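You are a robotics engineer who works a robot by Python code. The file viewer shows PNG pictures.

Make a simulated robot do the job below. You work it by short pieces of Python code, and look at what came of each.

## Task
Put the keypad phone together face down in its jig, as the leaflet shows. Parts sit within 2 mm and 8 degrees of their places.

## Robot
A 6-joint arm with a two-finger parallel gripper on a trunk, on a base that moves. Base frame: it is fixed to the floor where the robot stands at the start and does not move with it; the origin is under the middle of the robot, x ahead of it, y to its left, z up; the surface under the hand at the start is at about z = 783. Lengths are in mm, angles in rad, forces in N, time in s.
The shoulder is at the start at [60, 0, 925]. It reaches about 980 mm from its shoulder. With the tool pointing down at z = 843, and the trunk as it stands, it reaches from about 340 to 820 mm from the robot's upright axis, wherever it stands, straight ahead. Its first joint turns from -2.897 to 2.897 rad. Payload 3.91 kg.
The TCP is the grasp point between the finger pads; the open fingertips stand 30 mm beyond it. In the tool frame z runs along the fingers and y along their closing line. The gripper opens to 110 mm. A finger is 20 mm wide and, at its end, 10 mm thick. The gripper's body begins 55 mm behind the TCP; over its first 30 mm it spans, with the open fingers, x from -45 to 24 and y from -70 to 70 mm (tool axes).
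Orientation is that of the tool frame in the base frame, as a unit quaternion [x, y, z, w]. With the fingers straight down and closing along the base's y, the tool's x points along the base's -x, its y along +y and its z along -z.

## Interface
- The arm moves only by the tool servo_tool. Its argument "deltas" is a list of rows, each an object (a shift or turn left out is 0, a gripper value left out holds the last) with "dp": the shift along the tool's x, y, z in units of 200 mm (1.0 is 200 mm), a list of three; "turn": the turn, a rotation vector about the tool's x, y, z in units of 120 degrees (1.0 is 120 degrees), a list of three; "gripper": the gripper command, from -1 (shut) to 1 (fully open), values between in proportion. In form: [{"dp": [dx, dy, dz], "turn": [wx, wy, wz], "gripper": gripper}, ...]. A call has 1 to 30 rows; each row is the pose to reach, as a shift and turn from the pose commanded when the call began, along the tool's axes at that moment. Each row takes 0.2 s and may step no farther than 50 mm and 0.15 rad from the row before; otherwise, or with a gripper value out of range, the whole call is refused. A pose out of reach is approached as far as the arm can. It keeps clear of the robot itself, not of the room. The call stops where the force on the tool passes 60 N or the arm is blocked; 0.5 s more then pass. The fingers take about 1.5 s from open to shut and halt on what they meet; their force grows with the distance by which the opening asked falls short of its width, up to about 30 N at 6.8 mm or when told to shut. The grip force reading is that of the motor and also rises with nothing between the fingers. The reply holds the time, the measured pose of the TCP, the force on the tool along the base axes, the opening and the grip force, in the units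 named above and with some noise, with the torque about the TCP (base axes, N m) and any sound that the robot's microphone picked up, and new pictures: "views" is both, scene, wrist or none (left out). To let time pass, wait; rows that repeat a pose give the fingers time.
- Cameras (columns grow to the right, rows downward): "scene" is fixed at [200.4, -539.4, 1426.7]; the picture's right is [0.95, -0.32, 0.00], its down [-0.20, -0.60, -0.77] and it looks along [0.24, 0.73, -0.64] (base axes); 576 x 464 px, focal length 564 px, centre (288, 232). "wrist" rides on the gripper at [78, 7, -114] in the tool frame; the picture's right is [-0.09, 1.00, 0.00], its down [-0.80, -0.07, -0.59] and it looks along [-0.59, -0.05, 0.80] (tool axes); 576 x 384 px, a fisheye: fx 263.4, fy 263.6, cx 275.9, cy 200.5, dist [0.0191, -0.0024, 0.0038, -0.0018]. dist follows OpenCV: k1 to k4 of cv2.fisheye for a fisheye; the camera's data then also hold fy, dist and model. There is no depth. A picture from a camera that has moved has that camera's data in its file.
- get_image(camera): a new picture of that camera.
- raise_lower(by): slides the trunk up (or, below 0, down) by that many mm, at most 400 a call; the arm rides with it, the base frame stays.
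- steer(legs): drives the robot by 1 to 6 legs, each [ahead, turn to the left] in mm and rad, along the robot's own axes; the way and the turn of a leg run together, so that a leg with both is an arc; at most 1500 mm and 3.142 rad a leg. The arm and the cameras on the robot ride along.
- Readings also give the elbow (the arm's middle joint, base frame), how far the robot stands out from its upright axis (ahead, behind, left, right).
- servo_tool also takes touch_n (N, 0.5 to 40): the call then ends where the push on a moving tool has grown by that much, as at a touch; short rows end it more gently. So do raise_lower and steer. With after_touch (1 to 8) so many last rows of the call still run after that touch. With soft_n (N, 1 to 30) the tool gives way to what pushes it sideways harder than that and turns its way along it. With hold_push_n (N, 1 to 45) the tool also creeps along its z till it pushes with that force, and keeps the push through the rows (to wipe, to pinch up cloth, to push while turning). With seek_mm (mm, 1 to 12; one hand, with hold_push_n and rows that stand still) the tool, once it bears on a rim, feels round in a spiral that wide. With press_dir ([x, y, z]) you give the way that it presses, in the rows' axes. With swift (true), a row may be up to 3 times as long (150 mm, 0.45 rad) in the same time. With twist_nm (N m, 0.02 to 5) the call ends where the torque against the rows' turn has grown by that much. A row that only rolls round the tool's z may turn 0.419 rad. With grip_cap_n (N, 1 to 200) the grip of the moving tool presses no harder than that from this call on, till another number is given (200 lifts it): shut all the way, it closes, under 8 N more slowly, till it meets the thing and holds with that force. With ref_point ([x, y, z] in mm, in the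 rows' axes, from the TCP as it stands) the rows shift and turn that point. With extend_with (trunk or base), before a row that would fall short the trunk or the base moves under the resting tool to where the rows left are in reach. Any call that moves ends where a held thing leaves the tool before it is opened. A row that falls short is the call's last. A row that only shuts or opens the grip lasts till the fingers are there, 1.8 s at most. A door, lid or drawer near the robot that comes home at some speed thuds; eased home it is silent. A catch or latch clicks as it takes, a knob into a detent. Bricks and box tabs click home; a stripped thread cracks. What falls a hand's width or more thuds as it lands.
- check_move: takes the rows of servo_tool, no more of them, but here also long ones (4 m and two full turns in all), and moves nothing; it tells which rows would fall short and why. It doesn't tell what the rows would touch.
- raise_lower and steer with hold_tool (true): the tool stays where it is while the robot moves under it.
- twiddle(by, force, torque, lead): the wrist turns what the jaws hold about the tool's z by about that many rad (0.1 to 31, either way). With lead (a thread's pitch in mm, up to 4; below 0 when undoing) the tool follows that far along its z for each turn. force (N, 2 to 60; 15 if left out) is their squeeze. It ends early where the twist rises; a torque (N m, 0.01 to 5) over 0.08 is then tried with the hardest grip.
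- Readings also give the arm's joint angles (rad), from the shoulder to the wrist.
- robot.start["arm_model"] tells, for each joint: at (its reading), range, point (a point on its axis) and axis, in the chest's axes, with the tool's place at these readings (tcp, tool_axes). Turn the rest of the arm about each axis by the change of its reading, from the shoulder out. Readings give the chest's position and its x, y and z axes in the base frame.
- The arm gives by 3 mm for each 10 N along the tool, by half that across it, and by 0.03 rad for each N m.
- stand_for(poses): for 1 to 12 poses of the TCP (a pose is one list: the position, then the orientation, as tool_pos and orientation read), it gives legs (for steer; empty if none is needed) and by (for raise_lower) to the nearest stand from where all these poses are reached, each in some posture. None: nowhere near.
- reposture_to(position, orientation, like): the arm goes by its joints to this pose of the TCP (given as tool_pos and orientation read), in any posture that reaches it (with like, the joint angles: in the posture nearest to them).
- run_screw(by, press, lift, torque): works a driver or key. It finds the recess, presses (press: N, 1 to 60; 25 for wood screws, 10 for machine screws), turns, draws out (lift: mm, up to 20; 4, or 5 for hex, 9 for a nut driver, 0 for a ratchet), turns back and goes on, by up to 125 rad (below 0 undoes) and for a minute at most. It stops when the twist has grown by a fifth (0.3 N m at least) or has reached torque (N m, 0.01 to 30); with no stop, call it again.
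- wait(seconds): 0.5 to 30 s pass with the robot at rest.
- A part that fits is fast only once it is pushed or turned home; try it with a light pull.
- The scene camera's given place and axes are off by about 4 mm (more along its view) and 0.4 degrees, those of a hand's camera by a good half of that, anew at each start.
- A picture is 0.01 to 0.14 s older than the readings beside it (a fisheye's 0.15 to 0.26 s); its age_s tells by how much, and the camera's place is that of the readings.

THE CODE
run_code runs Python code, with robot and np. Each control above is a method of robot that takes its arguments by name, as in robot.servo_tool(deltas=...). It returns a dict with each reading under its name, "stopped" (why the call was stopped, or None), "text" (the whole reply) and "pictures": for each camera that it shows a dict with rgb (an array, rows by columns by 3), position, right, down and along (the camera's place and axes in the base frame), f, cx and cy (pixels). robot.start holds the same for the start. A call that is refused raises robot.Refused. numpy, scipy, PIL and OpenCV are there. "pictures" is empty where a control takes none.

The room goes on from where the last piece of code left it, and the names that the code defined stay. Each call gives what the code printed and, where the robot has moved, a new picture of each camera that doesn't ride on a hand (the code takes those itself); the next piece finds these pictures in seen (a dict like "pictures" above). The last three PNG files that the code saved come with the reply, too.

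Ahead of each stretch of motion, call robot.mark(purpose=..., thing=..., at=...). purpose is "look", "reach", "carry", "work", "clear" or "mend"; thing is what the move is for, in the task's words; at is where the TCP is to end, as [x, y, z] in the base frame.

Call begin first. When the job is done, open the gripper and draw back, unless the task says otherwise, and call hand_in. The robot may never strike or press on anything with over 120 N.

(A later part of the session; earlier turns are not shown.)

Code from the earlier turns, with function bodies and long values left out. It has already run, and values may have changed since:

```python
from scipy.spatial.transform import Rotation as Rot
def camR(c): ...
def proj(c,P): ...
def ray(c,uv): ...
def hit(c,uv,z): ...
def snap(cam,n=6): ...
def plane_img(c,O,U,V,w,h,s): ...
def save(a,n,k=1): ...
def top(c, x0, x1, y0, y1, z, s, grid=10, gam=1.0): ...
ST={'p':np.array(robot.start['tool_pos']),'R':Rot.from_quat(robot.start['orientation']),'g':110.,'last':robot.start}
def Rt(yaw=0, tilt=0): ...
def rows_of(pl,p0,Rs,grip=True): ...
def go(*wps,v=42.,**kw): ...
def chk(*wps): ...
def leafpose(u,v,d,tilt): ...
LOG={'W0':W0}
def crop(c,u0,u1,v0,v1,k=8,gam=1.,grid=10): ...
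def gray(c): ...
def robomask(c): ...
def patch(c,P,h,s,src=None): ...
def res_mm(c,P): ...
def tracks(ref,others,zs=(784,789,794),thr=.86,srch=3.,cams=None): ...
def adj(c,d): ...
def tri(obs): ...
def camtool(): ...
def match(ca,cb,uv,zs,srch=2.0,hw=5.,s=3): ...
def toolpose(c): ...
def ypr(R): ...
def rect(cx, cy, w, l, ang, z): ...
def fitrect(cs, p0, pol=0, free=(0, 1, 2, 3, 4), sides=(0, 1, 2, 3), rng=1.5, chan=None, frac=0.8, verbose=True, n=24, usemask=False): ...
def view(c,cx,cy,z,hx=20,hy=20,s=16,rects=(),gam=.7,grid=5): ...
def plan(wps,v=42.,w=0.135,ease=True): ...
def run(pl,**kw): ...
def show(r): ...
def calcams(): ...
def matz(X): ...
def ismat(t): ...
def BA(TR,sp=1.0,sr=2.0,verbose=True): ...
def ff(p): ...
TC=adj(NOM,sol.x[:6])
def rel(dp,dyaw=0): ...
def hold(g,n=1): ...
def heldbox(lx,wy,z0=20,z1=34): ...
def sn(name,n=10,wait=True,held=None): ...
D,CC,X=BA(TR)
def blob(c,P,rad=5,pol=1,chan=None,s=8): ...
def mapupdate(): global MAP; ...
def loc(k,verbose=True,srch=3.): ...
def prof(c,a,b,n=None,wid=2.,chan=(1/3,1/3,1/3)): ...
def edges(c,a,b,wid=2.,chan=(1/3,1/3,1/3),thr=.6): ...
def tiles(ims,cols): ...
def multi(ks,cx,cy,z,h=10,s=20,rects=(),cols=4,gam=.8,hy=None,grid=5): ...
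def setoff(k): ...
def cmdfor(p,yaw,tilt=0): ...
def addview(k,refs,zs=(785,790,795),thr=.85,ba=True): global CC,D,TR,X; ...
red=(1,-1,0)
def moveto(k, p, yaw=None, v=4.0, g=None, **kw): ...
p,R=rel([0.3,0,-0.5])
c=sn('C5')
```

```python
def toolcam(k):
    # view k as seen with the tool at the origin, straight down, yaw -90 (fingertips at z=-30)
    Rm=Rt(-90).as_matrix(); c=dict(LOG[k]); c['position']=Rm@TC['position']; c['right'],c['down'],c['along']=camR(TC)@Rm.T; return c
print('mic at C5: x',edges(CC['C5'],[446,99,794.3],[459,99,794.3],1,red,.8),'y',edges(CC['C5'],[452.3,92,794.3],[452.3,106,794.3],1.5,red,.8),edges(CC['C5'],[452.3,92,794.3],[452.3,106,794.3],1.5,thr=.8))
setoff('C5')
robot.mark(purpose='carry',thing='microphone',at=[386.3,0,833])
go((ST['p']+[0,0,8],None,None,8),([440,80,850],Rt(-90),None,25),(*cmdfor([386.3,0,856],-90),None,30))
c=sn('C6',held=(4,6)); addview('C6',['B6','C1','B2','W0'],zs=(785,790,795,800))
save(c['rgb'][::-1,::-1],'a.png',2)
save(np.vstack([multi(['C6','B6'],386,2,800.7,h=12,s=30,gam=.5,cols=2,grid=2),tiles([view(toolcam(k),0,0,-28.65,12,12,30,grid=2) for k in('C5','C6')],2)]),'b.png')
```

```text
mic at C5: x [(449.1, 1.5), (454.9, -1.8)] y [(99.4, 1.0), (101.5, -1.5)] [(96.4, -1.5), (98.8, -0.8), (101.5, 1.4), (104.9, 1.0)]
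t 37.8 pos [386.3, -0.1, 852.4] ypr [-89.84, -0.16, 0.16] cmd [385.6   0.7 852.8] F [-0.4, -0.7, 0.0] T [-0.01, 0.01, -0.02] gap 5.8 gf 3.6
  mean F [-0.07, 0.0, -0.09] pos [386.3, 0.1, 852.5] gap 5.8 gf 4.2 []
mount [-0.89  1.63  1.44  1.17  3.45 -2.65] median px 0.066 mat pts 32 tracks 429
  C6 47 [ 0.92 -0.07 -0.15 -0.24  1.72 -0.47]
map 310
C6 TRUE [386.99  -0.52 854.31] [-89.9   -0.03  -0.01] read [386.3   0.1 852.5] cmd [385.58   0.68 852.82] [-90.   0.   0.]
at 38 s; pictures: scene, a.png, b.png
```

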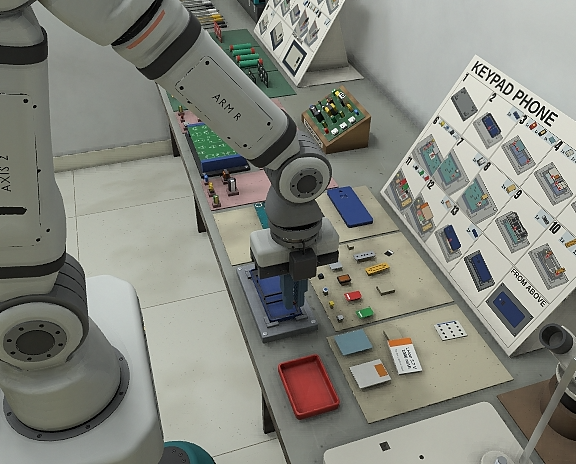

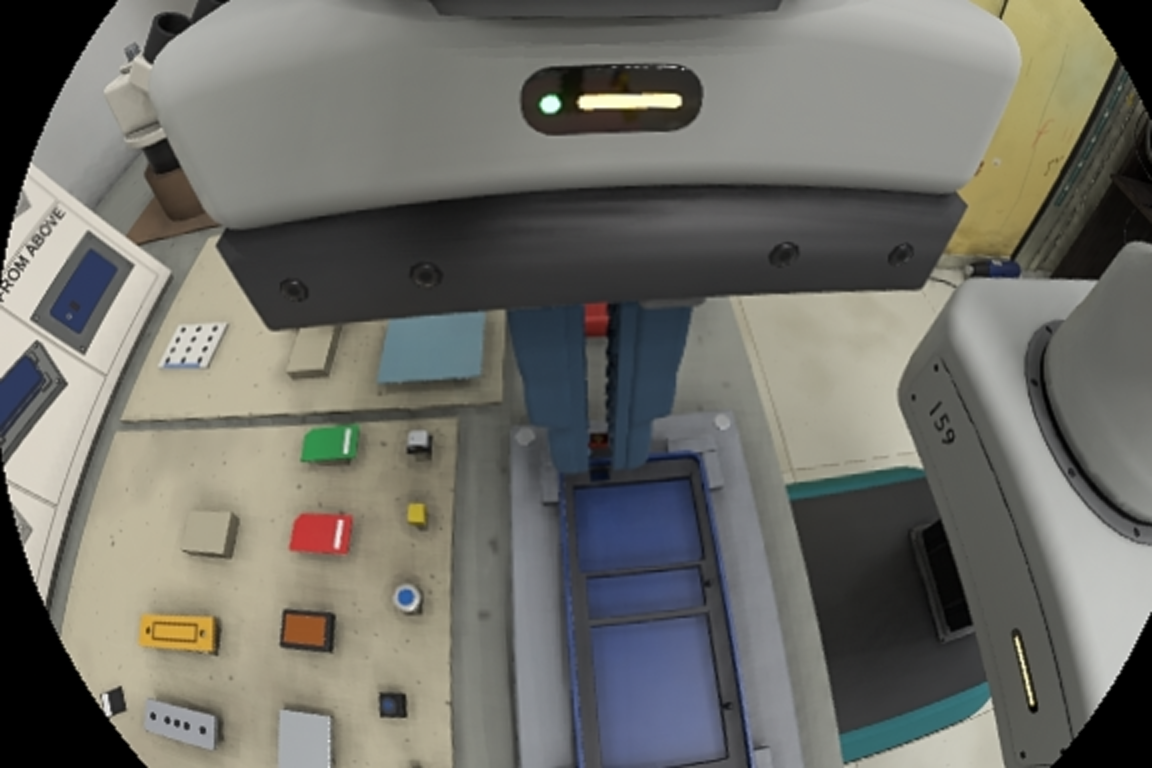

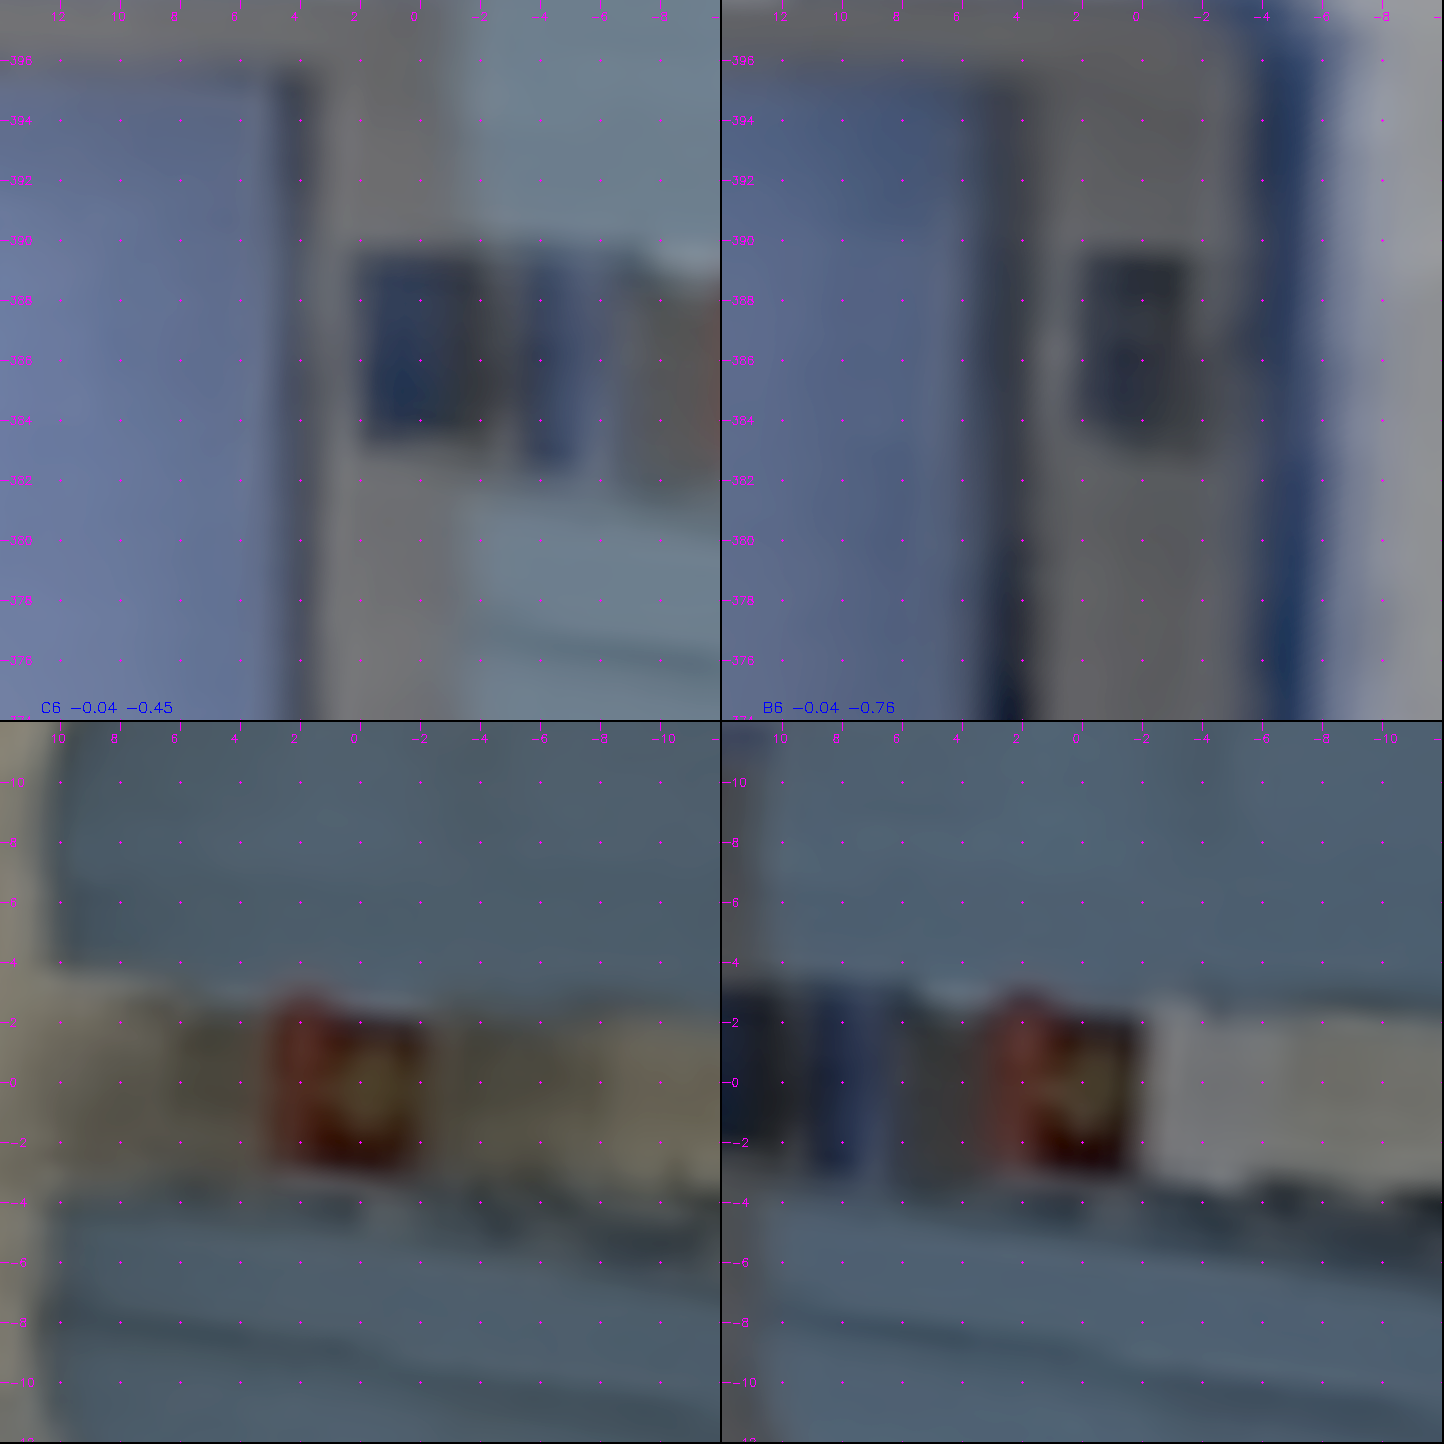

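```python
moveto('C6',[386.5,-0.05,835.4],-89.85,v=8)
c=sn('C7',held=(4,6)); pC,RC=loc('C7')
run(hold(0))
c=sn('C8',held=(4,6)); pC,RC=loc('C8')
save(c['rgb'][::-1,::-1],'a.png',2)
```

```text
t 39.3 pos [386.5, 0.5, 834.9] ypr [-89.84, -0.16, 0.16] cmd [385.1   1.1 833.9] F [0.3, -0.7, -0.4] T [0.0, -0.02, -0.03] gap 5.8 gf 4.1
  mean F [0.01, 0.27, -0.1] pos [386.4, 0.6, 835.1] gap 5.8 gf 4.1 []
C7 n 53 med 0.19 d [-0.7  0.9  0.6  0.2  0.4 -2.2] TRUE [386.25  -1.07 836.44] [-89.87   0.01  -0.05] read [386.4   0.6 835.1] cmd [385.09   1.15 833.91]
t 40.1 pos [386.4, 0.6, 835.1] ypr [-89.84, -0.16, 0.16] cmd [385.1   1.1 833.9] F [-0.1, -0.8, 0.2] T [-0.04, 0.0, 0.02] gap 5.8 gf 3.8
   > mean force: [-0.05, 0.13, -0.15]
  mean F [-0.48, -0.22, -0.11] pos [386.4, 0.6, 835.1] gap 5.8 gf 3.9 []
C8 n 53 med 0.2 d [-0.7  0.8  0.5  0.3  0.4 -2.2] TRUE [386.27  -1.   836.47] [-89.87   0.02  -0.05] read [386.4   0.6 835.1] cmd [385.09   1.15 833.91]
at 41 s; pictures: scene, a.png
```

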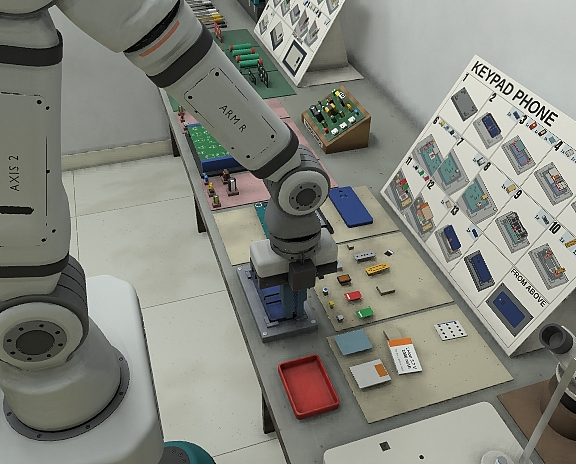

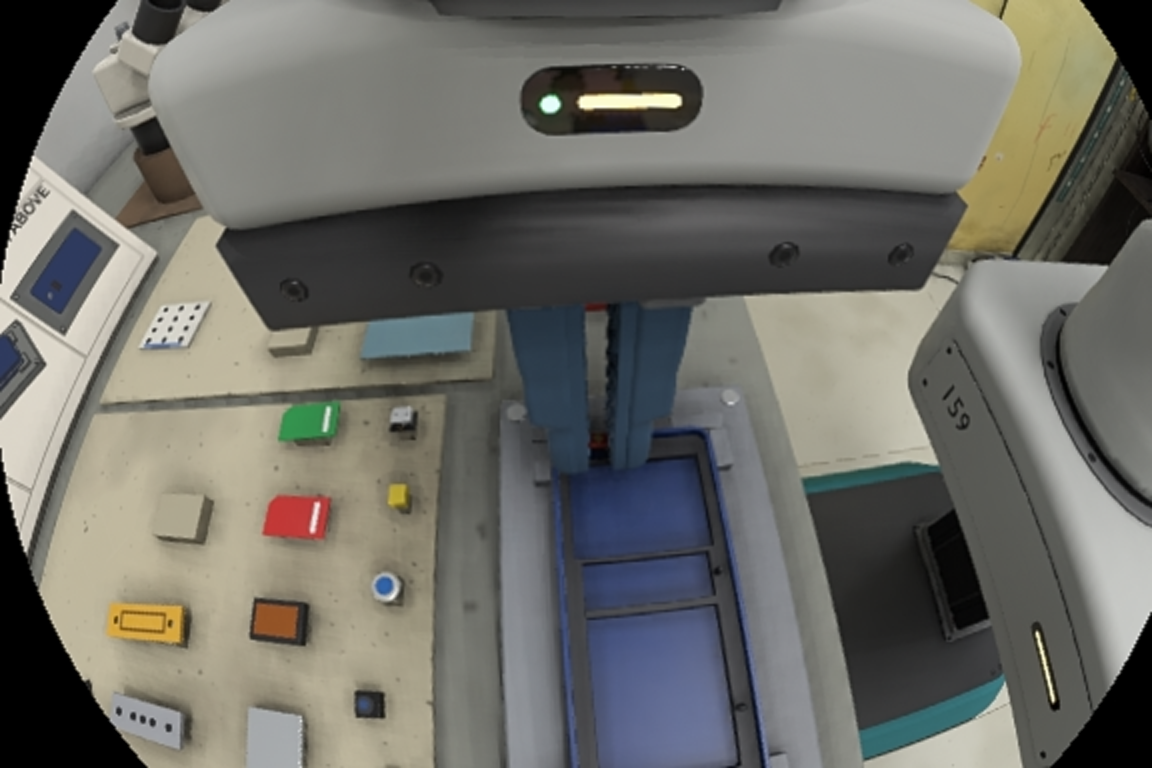

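```python
moveto('C8',[386.5,-0.05,835.2],None)
c=sn('C9',held=(4,6)); pC,RC=loc('C9')
for k in('B6','C6','C9'):
    print(k,'y',edges(CC[k],[365,-8,800.7],[365,8,800.7],4,thr=.6),edges(CC[k],[378,31,800.7],[378,40,800.7],8,thr=.6),'x',edges(CC[k],[392,24,800.7],[402,24,800.7],5,(-1,0,1),.6),edges(CC[k],[352,15,800.7],[359,15,800.7],5,thr=.6))
save(tiles([view(CC[k],383,5,800.7,18,14,25,grid=2,gam=.5) for k in('C6','C9')],2),'b.png')
```

```text
t 41.1 pos [386.2, 3.0, 833.4] ypr [-89.84, -0.16, 0.16] cmd [385.3   2.1 832.6] F [0.1, 0.1, -0.2] T [0.02, 0.02, -0.03] gap 5.8 gf 4.7
  mean F [0.38, -0.13, 0.18] pos [386.1, 2.8, 833.5] gap 5.8 gf 4.9 []
C9 n 53 med 0.18 d [-0.7  0.1 -0.3  1.6 -0.5 -2.2] TRUE [386.95   0.97 835.15] [-89.87   0.05  -0.03] read [386.1   2.8 833.5] cmd [385.32   2.1  832.64]
B6 y [(-6.0, -2.9), (-3.8, 2.1), (3.7, -2.2), (5.3, 2.3)] [(35.3, -1.7), (37.0, 2.5)] x [(395.5, -1.7), (398.5, 1.5), (400.7, -1.5)] [(354.7, -1.6), (356.0, 1.1)]
C6 y [(-4.9, -3.0), (-3.6, 2.6), (3.4, -2.8), (4.7, 3.4)] [(33.3, -1.0), (35.0, -2.9), (36.1, 3.7)] x [(395.6, -2.0), (398.6, 2.4), (400.7, -2.4)] [(352.2, 1.0), (354.8, -2.2), (355.9, 3.0)]
C9 y [(-6.9, -1.0), (-5.1, -2.3), (-3.6, 2.3), (3.3, -2.8), (4.8, 2.4)] [(33.4, -1.1), (35.0, -3.5), (36.1, 4.2)] x [(395.6, -1.8), (398.7, 2.9), (400.6, -2.8)] [(352.2, 1.6), (354.9, -2.0), (356.1, 2.7)]
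at 42 s; pictures: scene, b.png
```

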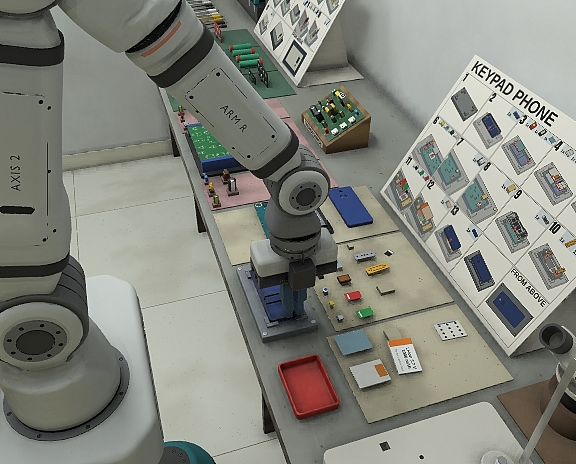

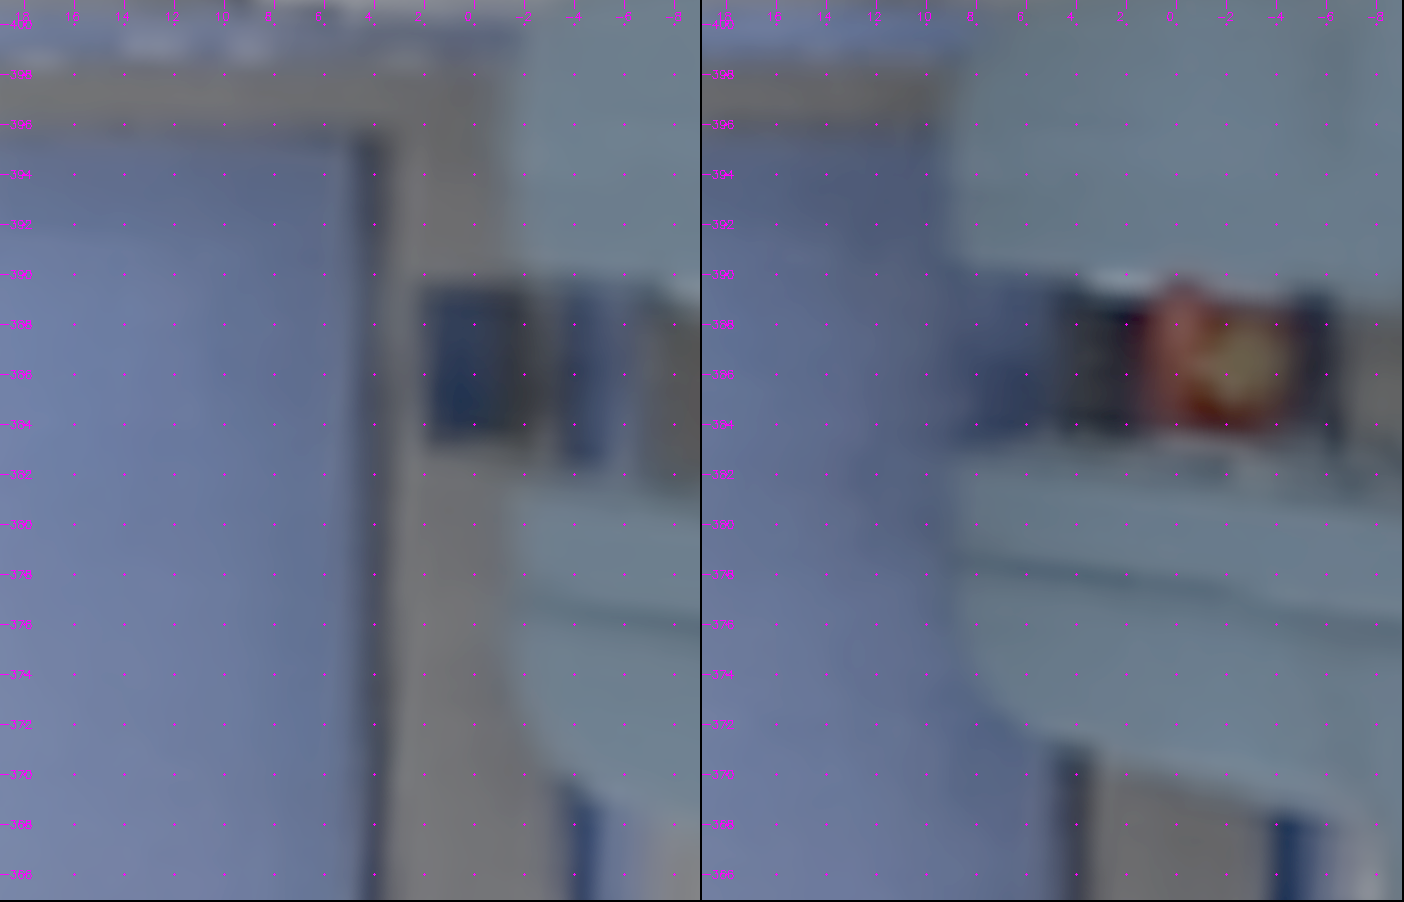

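```python
CNT=[0]
def trim(k,p,tol=(.2,.2,.4),yaw=None,ytol=.6,n=5,gain=.75,held=None):
    p=np.array(p,float)
    for i in range(n+1):
        p0,R0_=toolpose(CC[k]); e=p-p0; ey=0 if yaw is None else yaw-ypr(R0_)[0]
        if ((abs(e)<=tol).all() and abs(ey)<ytol) or i==n: break
        d=e*gain*(abs(e)>np.array(tol)*.5)
        q,R=rel(d,ey if abs(ey)>=ytol else 0)
        r=robot.servo_tool(deltas=rows_of([(q,R,0)],ST['p'],ST['R'],False)); ST['p'],ST['R']=q,R; ST['last']=r
        CNT[0]+=1; k='T%d'%CNT[0]; sn(k,6,held=held); loc(k); print('   moved',d.round(2),'got',(toolpose(CC[k])[0]-p0).round(2))
    print('err',(p-toolpose(CC[k])[0]).round(2),k); return k
k=trim('C9',[386.5,-0.05,835.1],held=(4,6),n=4)
```

```text
mean F [0.23, -0.24, -0.16] pos [386.2, 0.2, 833.2] gap 5.8 gf 4.4 []
T1 n 51 med 0.19 d [-0.5 -0.3 -0.4  2.1 -1.  -0.4] TRUE [386.68  -0.14 836.14] [-89.85   0.05  -0.03] read [386.2   0.2 833.2] cmd [384.98   1.33 832.64]
   moved [-0.34 -0.76 -0.  ] got [-0.27 -1.1   0.99]
  mean F [0.37, 0.35, -0.31] pos [387.0, 0.7, 832.9] gap 5.8 gf 3.3 []
T2 n 53 med 0.21 d [-0.7  0.8 -0.6  0.3 -0.2 -1.2] TRUE [386.71  -0.13 834.72] [-89.83   0.08  -0.01] read [387.    0.7 832.9] cmd [384.85   1.33 831.86]
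   moved [-0.14  0.   -0.78] got [ 0.03  0.01 -1.42]
  mean F [-0.32, 0.6, -0.15] pos [387.0, 0.7, 833.0] gap 5.8 gf 4.1 []
T3 n 53 med 0.2 d [-0.7  0.9 -0.7  0.2 -0.2 -1.3] TRUE [386.72  -0.12 834.84] [-89.83   0.07  -0.01] read [387.    0.7 833. ] cmd [384.69   1.33 832.14]
   moved [-0.16  0.    0.28] got [0.01 0.01 0.11]
  mean F [-0.05, -0.09, 0.08] pos [387.1, 0.7, 833.0] gap 5.8 gf 4.2 []
T4 n 53 med 0.21 d [-0.7  0.8 -0.6  0.2 -0.3 -1.2] TRUE [386.74  -0.13 834.81] [-89.84   0.07  -0.01] read [387.1   0.7 833. ] cmd [384.53   1.33 832.34]
   moved [-0.16  0.    0.2 ] got [ 0.02 -0.   -0.02]
err [-0.24  0.08  0.29] T4
at 45 s; pictures: scene
```

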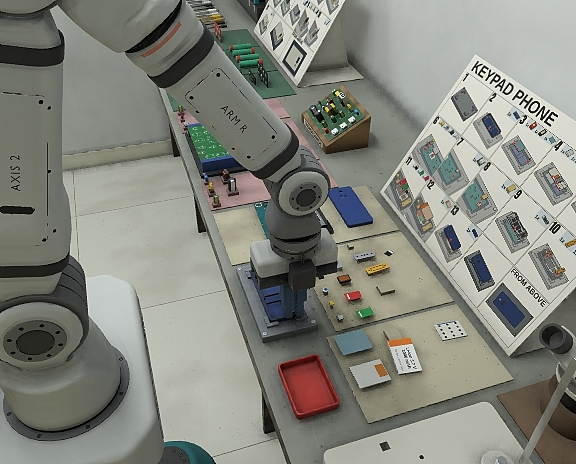

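```python
robot.mark(purpose='clear',thing='microphone',at=[386.5,0,833])
run(hold(16))
c=sn('C10'); loc('C10')
save(tiles([view(CC[k],386,2,800.7,12,12,30,grid=2,gam=.5) for k in('C6','C10')],2),'b.png')
```

```text
t 45.9 pos [385.8, 2.1, 831.7] ypr [-89.84, -0.16, 0.16] cmd [384.5   1.3 832.3] F [0.2, 0.4, 0.3] T [-0.02, 0.02, -0.01] gap 15.5 gf 0.1
   > mean force: [-0.07, -0.18, 0.19]
  mean F [-0.12, -0.37, -0.47] pos [385.8, 2.1, 831.7] gap 15.5 gf 0.0 []
C10 n 52 med 0.2 d [-0.1 -0.2 -0.   0.7 -0.3 -2.5] TRUE [385.8    0.33 834.76] [-89.88   0.02  -0.04] read [385.8   2.1 831.7] cmd [384.53   1.33 832.34]
at 46 s; pictures: scene, b.png
```

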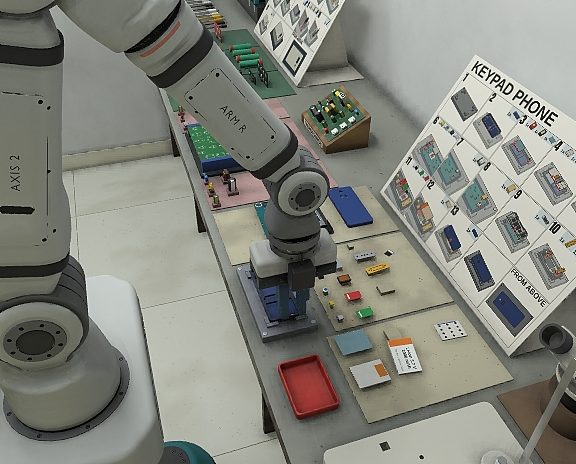

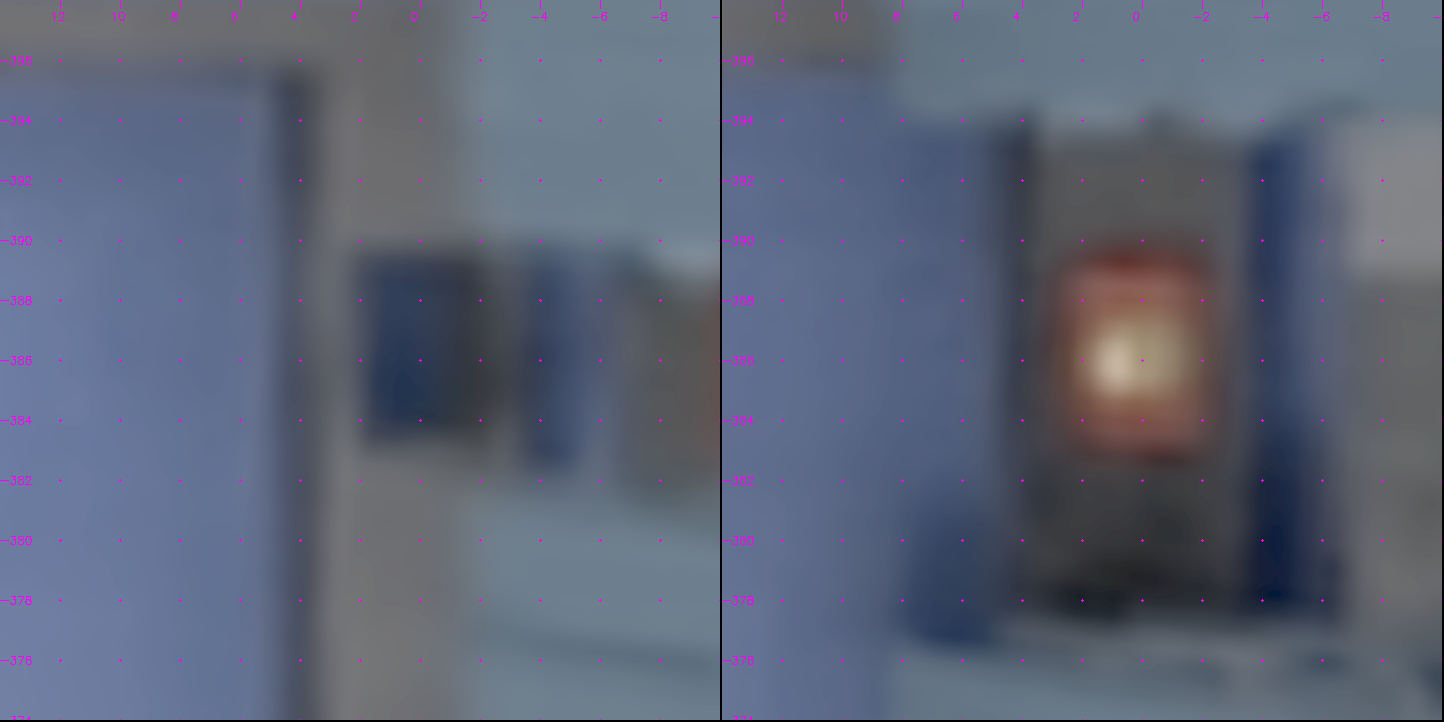

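```python
ep=fitrect([CC['C2'],CC['C5'],CC['B1']],(445.8,158.7,3.8,8,5,787.2),pol=1,free=(0,1,2,3,4,5),rng=.8,frac=.6,n=8)
ep2=fitrect([CC['C2'],CC['C5']],(445.8,158.7,6,12,5,786.5),pol=-1,rng=.8,frac=.7,n=10)
for k in('B6','C2','C6','C9'):
    print(k,'x',edges(CC[k],[366,102.5,800.7],[385,102.5,800.7],2,thr=.5),'y',edges(CC[k],[375,96,800.7],[375,109,800.7],4,thr=.5))
save(np.vstack([multi(['C2','C5','B1','A1'],446,159,787.2,rects=[ep,ep2]),multi(['C2','B6','C6','C9'],375,102,800.7,gam=.5,grid=2)]),'a.png')
```

```text
rect [445.66 159.24   3.73   8.13   4.48 787.72] n [24, 24, 24, 24] res [-0.01, -0.0, 0.0, -0.01] mad 0.09
rect [445.67 159.28   6.48  12.21   3.99 786.5 ] n [20, 20, 20, 20] res [0.0, 0.0, 0.0, 0.0] mad 0.09
B6 x [(368.4, -3.4), (369.5, 3.5), (380.9, -0.6), (381.9, 0.7)] y [(97.2, -1.5), (98.7, -2.9), (99.8, 2.9), (105.4, -2.0), (106.4, 0.5), (108.0, 4.6)]
C2 x [(368.6, -4.2), (370.6, 2.3), (381.6, 1.8)] y [(96.8, -0.6), (98.9, -4.7), (100.4, 2.6), (106.1, 2.4), (108.1, -2.9)]
C6 x [] y [(96.9, -9.9)]
C9 x [] y [(96.6, -7.8)]
at 46 s; pictures: a.png
```

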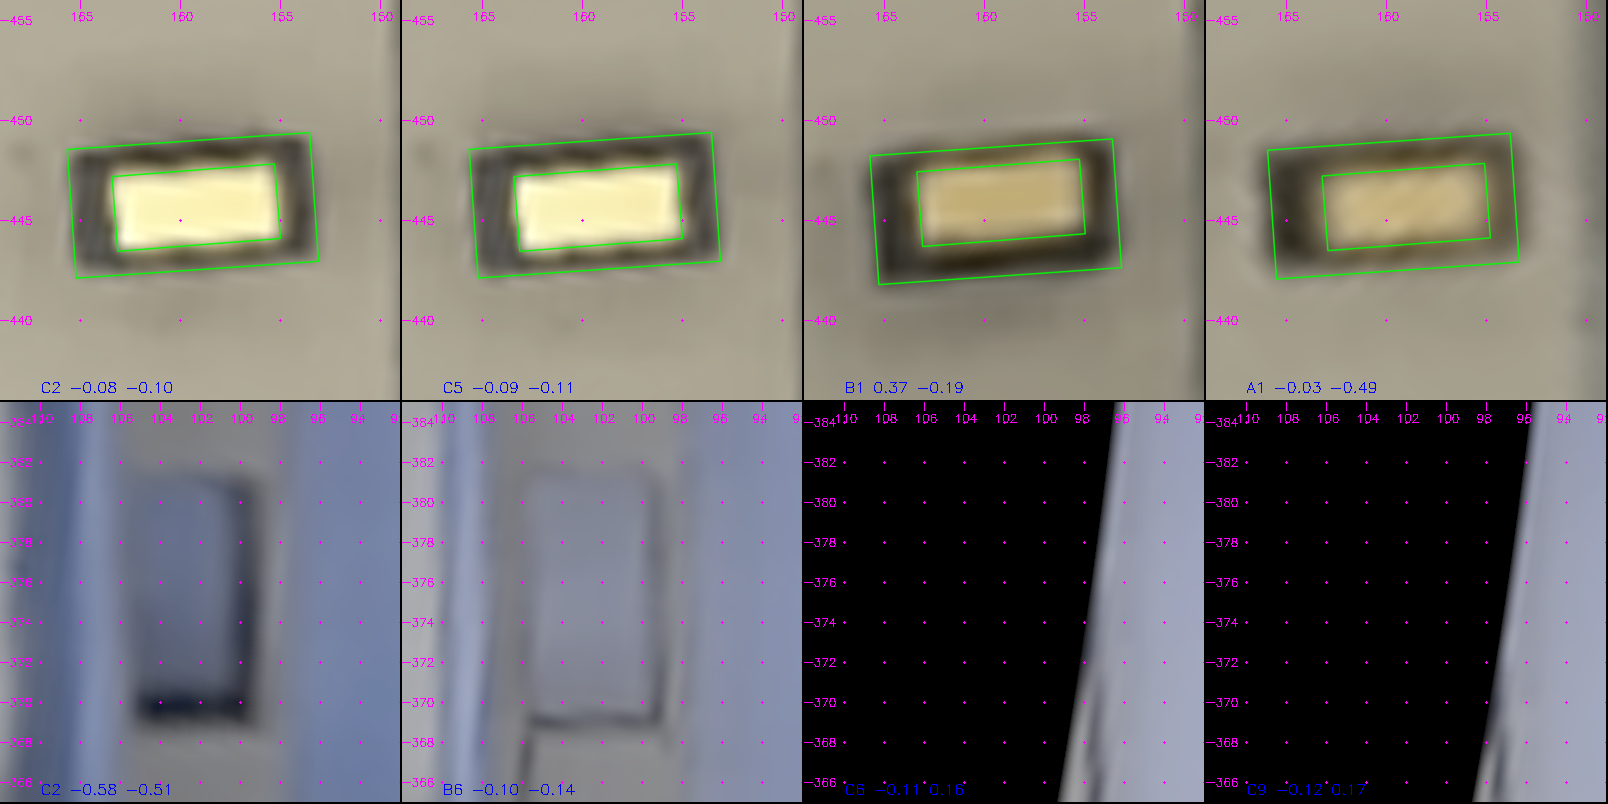

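```python
def offs(*ks):
    o=np.array([toolpose(CC[k])[0]-LOG[k]['cmd'][0] for k in ks]); return o.mean(0)
def tgt(p,o): return np.array(p,float)-o
def ax(yaw): return Rt(yaw).apply([1,0,0])
pe=np.array([445.66,159.25,0])-5.8*ax(4.3); print(pe)
o=np.array([1.0,-0.7,2.8])
robot.mark(purpose='reach',thing='earpiece',at=[pe[0],pe[1],813])
go((ST['p']+[0,2,12],None,21,12),([440,140,845],Rt(-10),21),(tgt([pe[0],pe[1],824],o),Rt(4.3),21,14),grip_cap_n=200)
c=sn('D1'); addview('D1',['C1','B1','A1','B6'])
save(c['rgb'][::-1,::-1],'a.png',2)
```

```text
[451.44367377 159.68487662   0.        ]
t 50.1 pos [450.1, 161.1, 822.5] ypr [4.13, 0.11, 0.12] cmd [450.4 160.4 821.2] F [0.3, 0.2, 1.0] T [0.01, -0.01, -0.02] gap 20.8 gf 0.0
  mean F [0.07, 0.36, 0.05] pos [450.1, 160.8, 822.5] gap 20.8 gf 0.0 []
mount [-1.3   1.28  1.13  1.39  4.03 -1.99] median px 0.066 mat pts 38 tracks 477
  D1 48 [-0.55 -0.07 -0.08  0.66  0.6  -0.87]
map 332
D1 TRUE [450.11 160.43 824.24] [4.18 0.16 0.06] read [450.1 160.8 822.5] cmd [450.44 160.38 821.2 ] [4.3 0.  0. ]
at 51 s; pictures: scene, a.png
```

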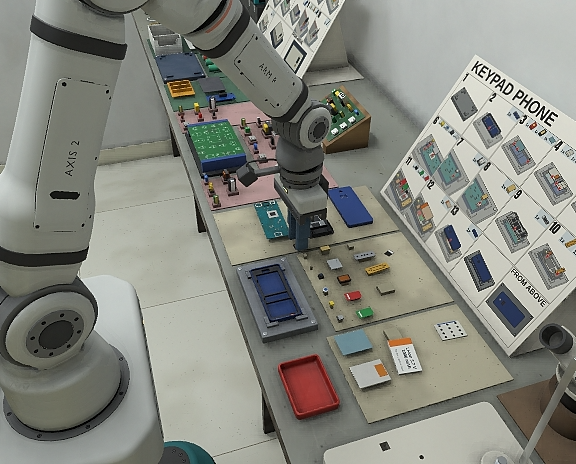

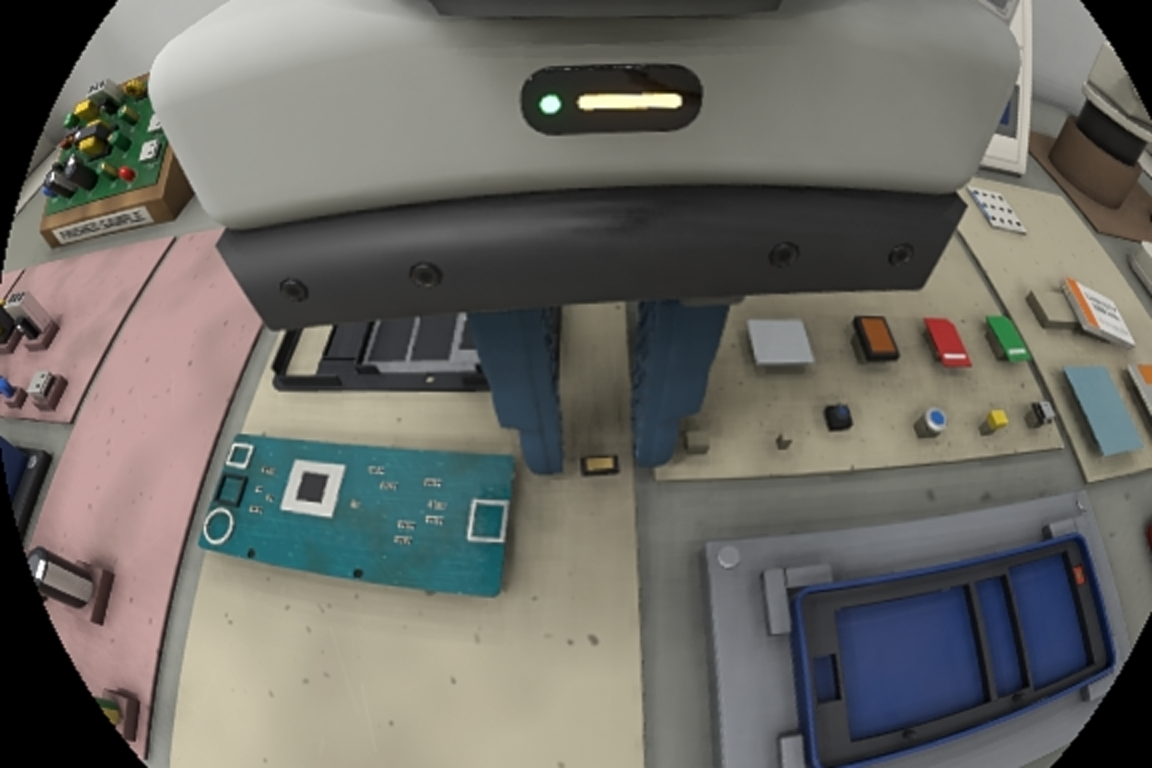

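```python
ep=fitrect([CC['C1'],CC['D1'],CC['B1']],(445.7,159.2,3.8,8,4.3,787.5),pol=1,free=(0,1,2,3,4,5),rng=.8,frac=.6,n=8)
pe=np.array([ep[0],ep[1],0])-5.8*ax(4.3)
o=(offs('D1')*2+np.array([0.6,-0.3,3.0]))/3
r=go((tgt([pe[0],pe[1],817.5],o),None,None,4),(tgt([pe[0],pe[1],811],o),None,None,.7),touch_n=3)
c=sn('D2'); loc('D2'); print(pe)
```

```text
rect [445.53 159.76   3.69   8.11   4.25 787.79] n [24, 24, 24, 24] res [-0.01, -0.02, -0.0, 0.0] mad 0.1
t 52.6 pos [452.4, 159.6, 813.5] ypr [4.13, 0.11, 0.0] cmd [451.3 160.3 813.5] F [0.0, -0.8, 1.3] T [0.0, 0.0, 0.03] gap 20.8 gf 0.0
   > stopped in row 7: the force on the tool changed by as much as was asked; the commanded pose now lies on the row's line, as far along as the tool got
  mean F [-0.26, 0.06, 0.7] pos [452.4, 159.6, 813.5] gap 20.8 gf 0.1 []
D2 n 116 med 0.22 d [ 0.4 -0.7 -0.7 -1.1  1.2  0.6] TRUE [452.3  159.93 815.25] [4.16 0.16 0.08] read [452.4 159.6 813.5] cmd [451.34 160.26 813.5 ]
[451.31517578 160.194001     0.        ]
at 53 s; pictures: scene
```

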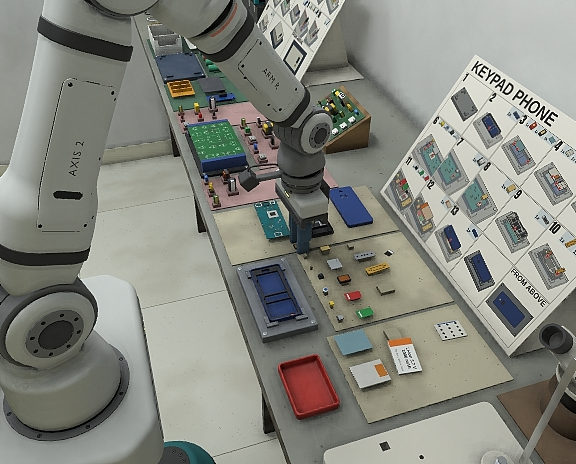

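```python
p,R=rel([-0.8,0.2,0.5])
r=run([(p,R,21),(p,R,0)],grip_cap_n=5)
c=sn('D3'); pD,RD=loc('D3')
e2=fitrect([CC['D3']],(445.5,159.7,3.7,8.1,4.3,787.7),pol=1,rng=1,frac=.6,n=8)
save(c['rgb'][::-1,::-1],'a.png',2)
```

```text
t 54.4 pos [452.8, 159.8, 813.7] ypr [4.24, 0.12, -0.11] cmd [450.5 160.5 814. ] F [0.2, 0.3, 0.8] T [-0.01, -0.04, 0.01] gap 11.6 gf 10.4
  mean F [-0.1, 0.0, 0.67] pos [452.8, 159.8, 813.7] gap 11.5 gf 10.9 []
D3 n 118 med 0.2 d [-0.6  0.  -1.3  0.2 -0.1  0.4] TRUE [451.43 160.34 815.25] [4.16 0.11 0.08] read [452.8 159.8 813.7] cmd [450.54 160.46 814.  ]
rect [445.7  159.87   3.99   8.16   1.38 787.7 ] n [8, 8, 8, 8] res [0.0, 0.01, -0.0, 0.0] mad 0.0
at 55 s; pictures: scene, a.png
```

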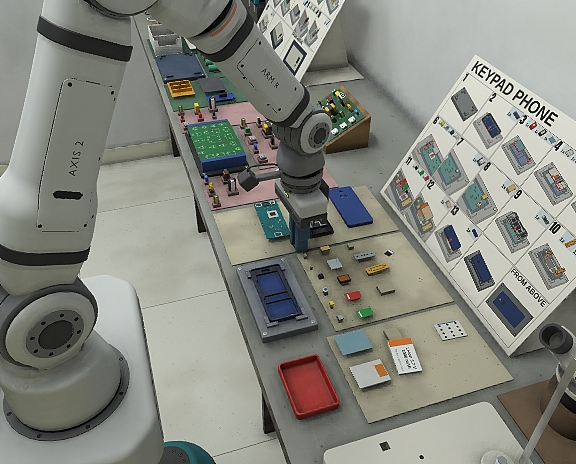

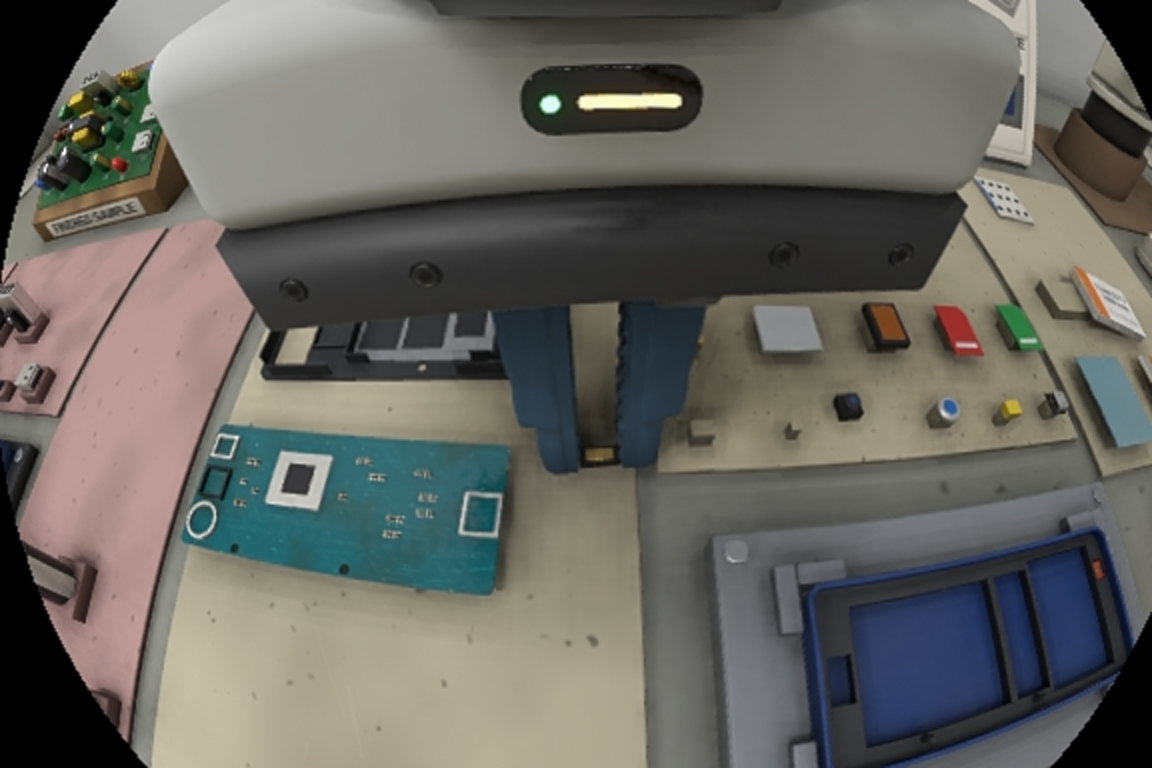

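```python
robot.mark(purpose='carry',thing='earpiece',at=[375.2,97,828])
o=np.array([1.1,-1.1,2.8])
go((ST['p']+[0,0,14],None,None,14),([385,102,848],Rt(-80)),(tgt([375.15,96.8,846],o),Rt(-89.85),None,14))
c=sn('D4',held=(20,12)); addview('D4',['D1','C1','B6','B2'],zs=(785,790,795,800))
for k in('B6','C1','D1','D4'):
    print(k,'x',edges(CC[k],[366,103,800.7],[385,103,800.7],2,thr=.5),'y',edges(CC[k],[375,96,800.7],[375,109,800.7],3,thr=.5))
save(np.vstack([multi(['D1','D4'],375,102,800.7,h=12,s=30,gam=.5,cols=2,grid=2),tiles([view(toolcam(k),0,4,-27.6,12,12,30,grid=2) for k in('D3','D4')],2)]),'b.png')
```

```text
t 58.1 pos [374.9, 98.8, 843.5] ypr [-89.92, -0.16, 0.16] cmd [374.   97.9 843.2] F [0.6, 0.2, 0.4] T [0.03, 0.03, 0.01] gap 11.5 gf 10.6
  mean F [-0.34, 0.17, -0.16] pos [375.0, 99.0, 843.5] gap 11.5 gf 10.8 []
mount [-1.17  1.27  1.07  1.26  3.8  -1.87] median px 0.066 mat pts 46 tracks 531
  D4 54 [ 0.78  0.68  0.11 -0.24 -1.54  1.3 ]
map 356
D4 TRUE [374.73  97.84 844.54] [-89.95  -0.05   0.16] read [375.   99.  843.5] cmd [374.05  97.9  843.2 ] [-89.85   0.     0.  ]
B6 x [(368.2, -3.4), (369.2, 3.5), (380.6, -0.6), (381.6, 0.7)] y [(97.7, -1.5), (99.3, -2.6), (100.4, 2.9), (105.9, -2.2), (107.0, 0.5), (108.5, 4.3)]
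C1 x [(368.5, -4.3), (370.3, 2.4), (381.3, 1.8)] y [(97.5, -0.5), (99.7, -4.7), (101.3, 2.7), (107.1, 2.2), (108.7, -1.9)]
D1 x [(368.5, -3.7), (369.8, 1.2), (381.0, 2.1)] y [(98.0, -0.9), (98.8, 0.7), (99.8, -5.1), (101.2, 3.6), (107.7, 2.1), (108.8, -0.6)]
D4 x [(368.5, -1.3), (381.1, 1.4)] y [(96.3, 1.2), (97.4, -6.0), (100.1, -2.3), (101.2, 1.2), (106.8, 1.6), (108.7, -0.7)]
at 59 s; pictures: scene, b.png
```

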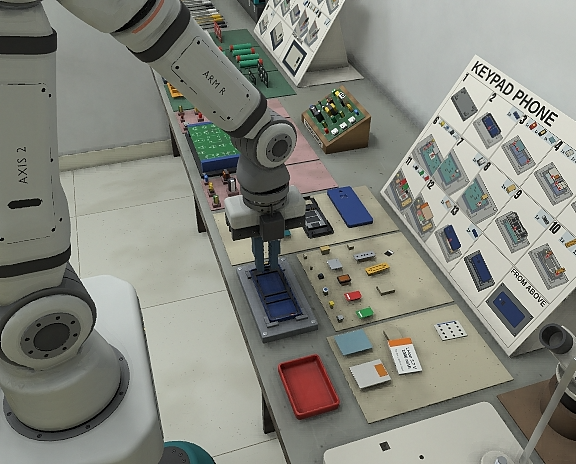

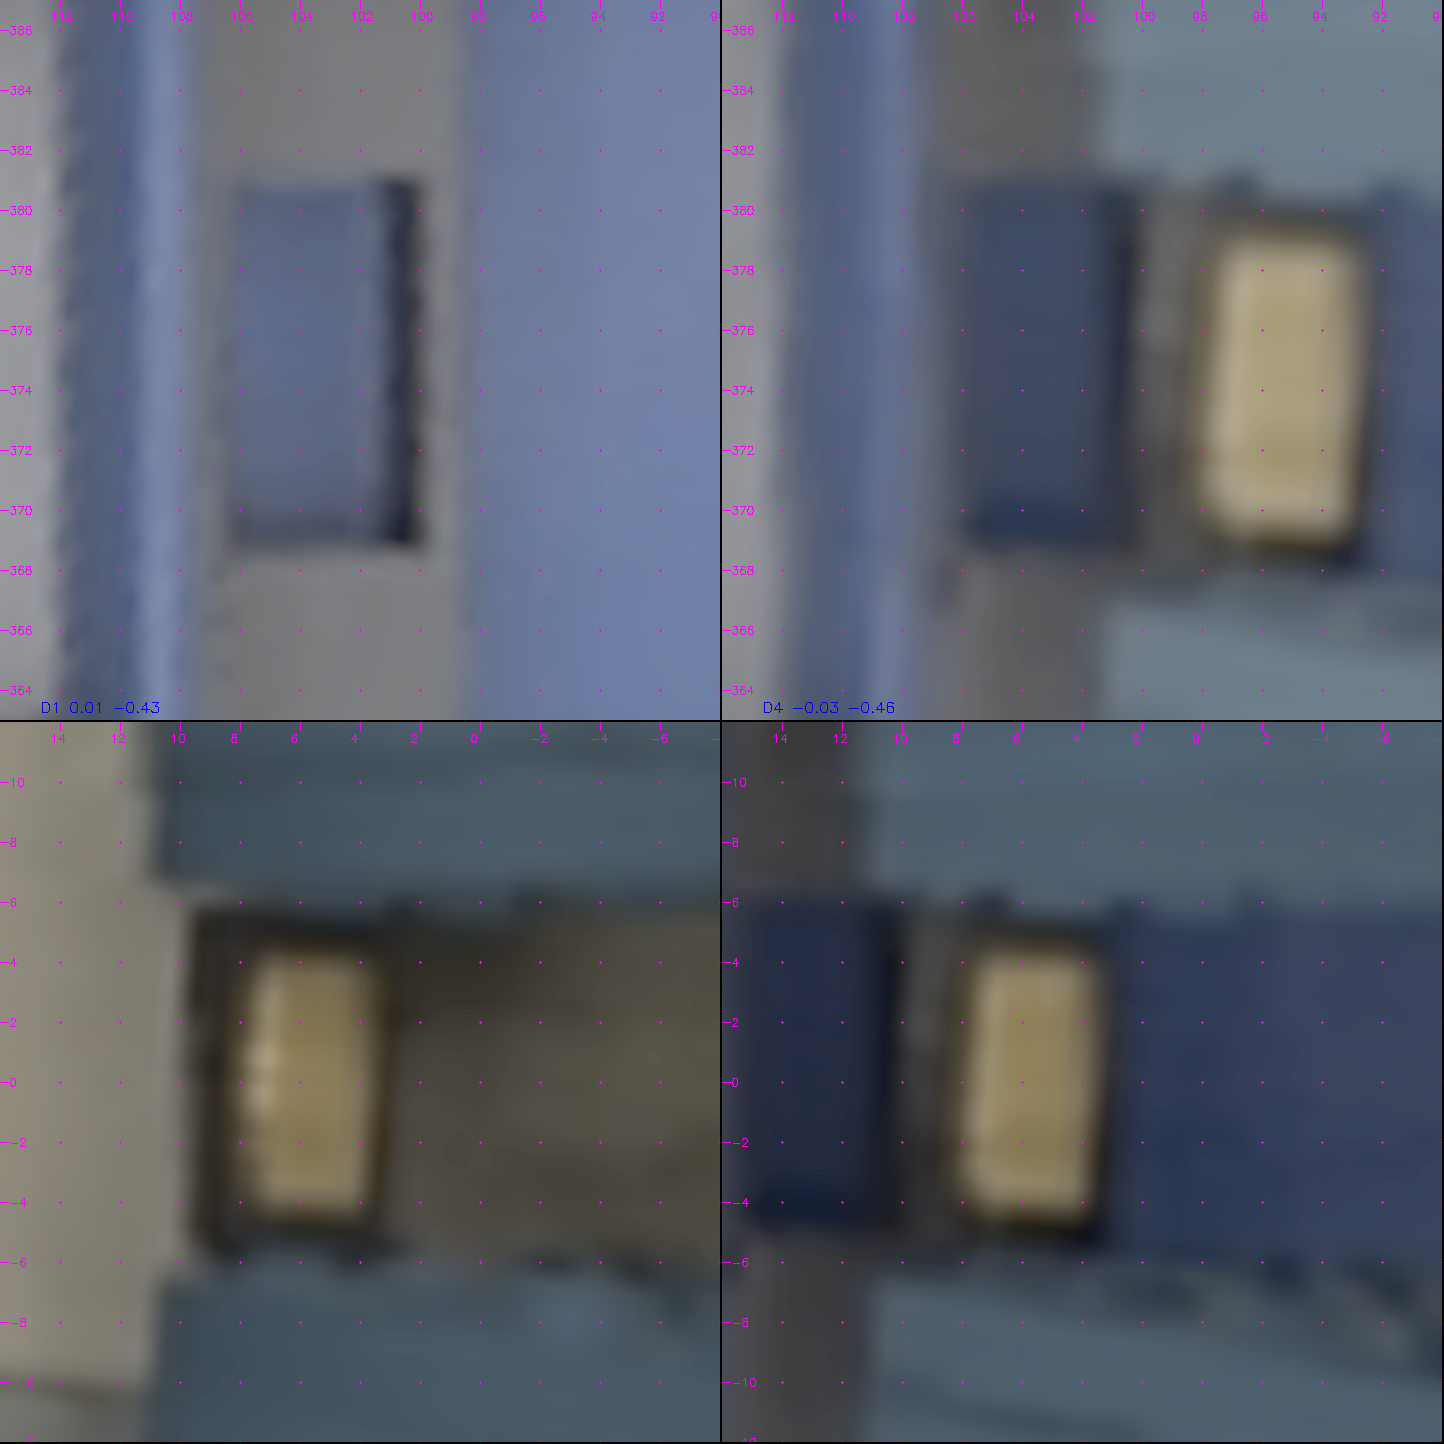

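```python
o=(offs('D4')+np.array([1.0,-0.7,2.3]))/2
r=go((tgt([374.8,97.5,833],o),None,None,5),(tgt([374.8,97.5,827],o),None,None,.7),touch_n=3)
c=sn('D5',held=(20,12)); loc('D5')
save(multi(['D4','D5'],375,102,800.7,h=12,s=30,gam=.5,cols=2,grid=2),'b.png')
```

```text
t 60.8 pos [375.1, 97.4, 828.7] ypr [-89.84, -0.16, 0.16] cmd [374.   97.9 828.7] F [0.2, 0.4, 0.6] T [0.04, 0.0, -0.01] gap 11.5 gf 10.8
   > stopped in row 8: the force on the tool changed by as much as was asked; the commanded pose now lies on the row's line, as far along as the tool got
  mean F [-0.2, -0.17, 0.91] pos [375.1, 97.4, 828.7] gap 11.5 gf 10.2 []
D5 n 112 med 0.18 d [ 0.3 -0.  -0.9  1.9  0.9 -0.9] TRUE [374.49  96.99 830.79] [-89.87   0.09   0.18] read [375.1  97.4 828.7] cmd [373.96  97.88 828.7 ]
at 61 s; pictures: scene, b.png
```

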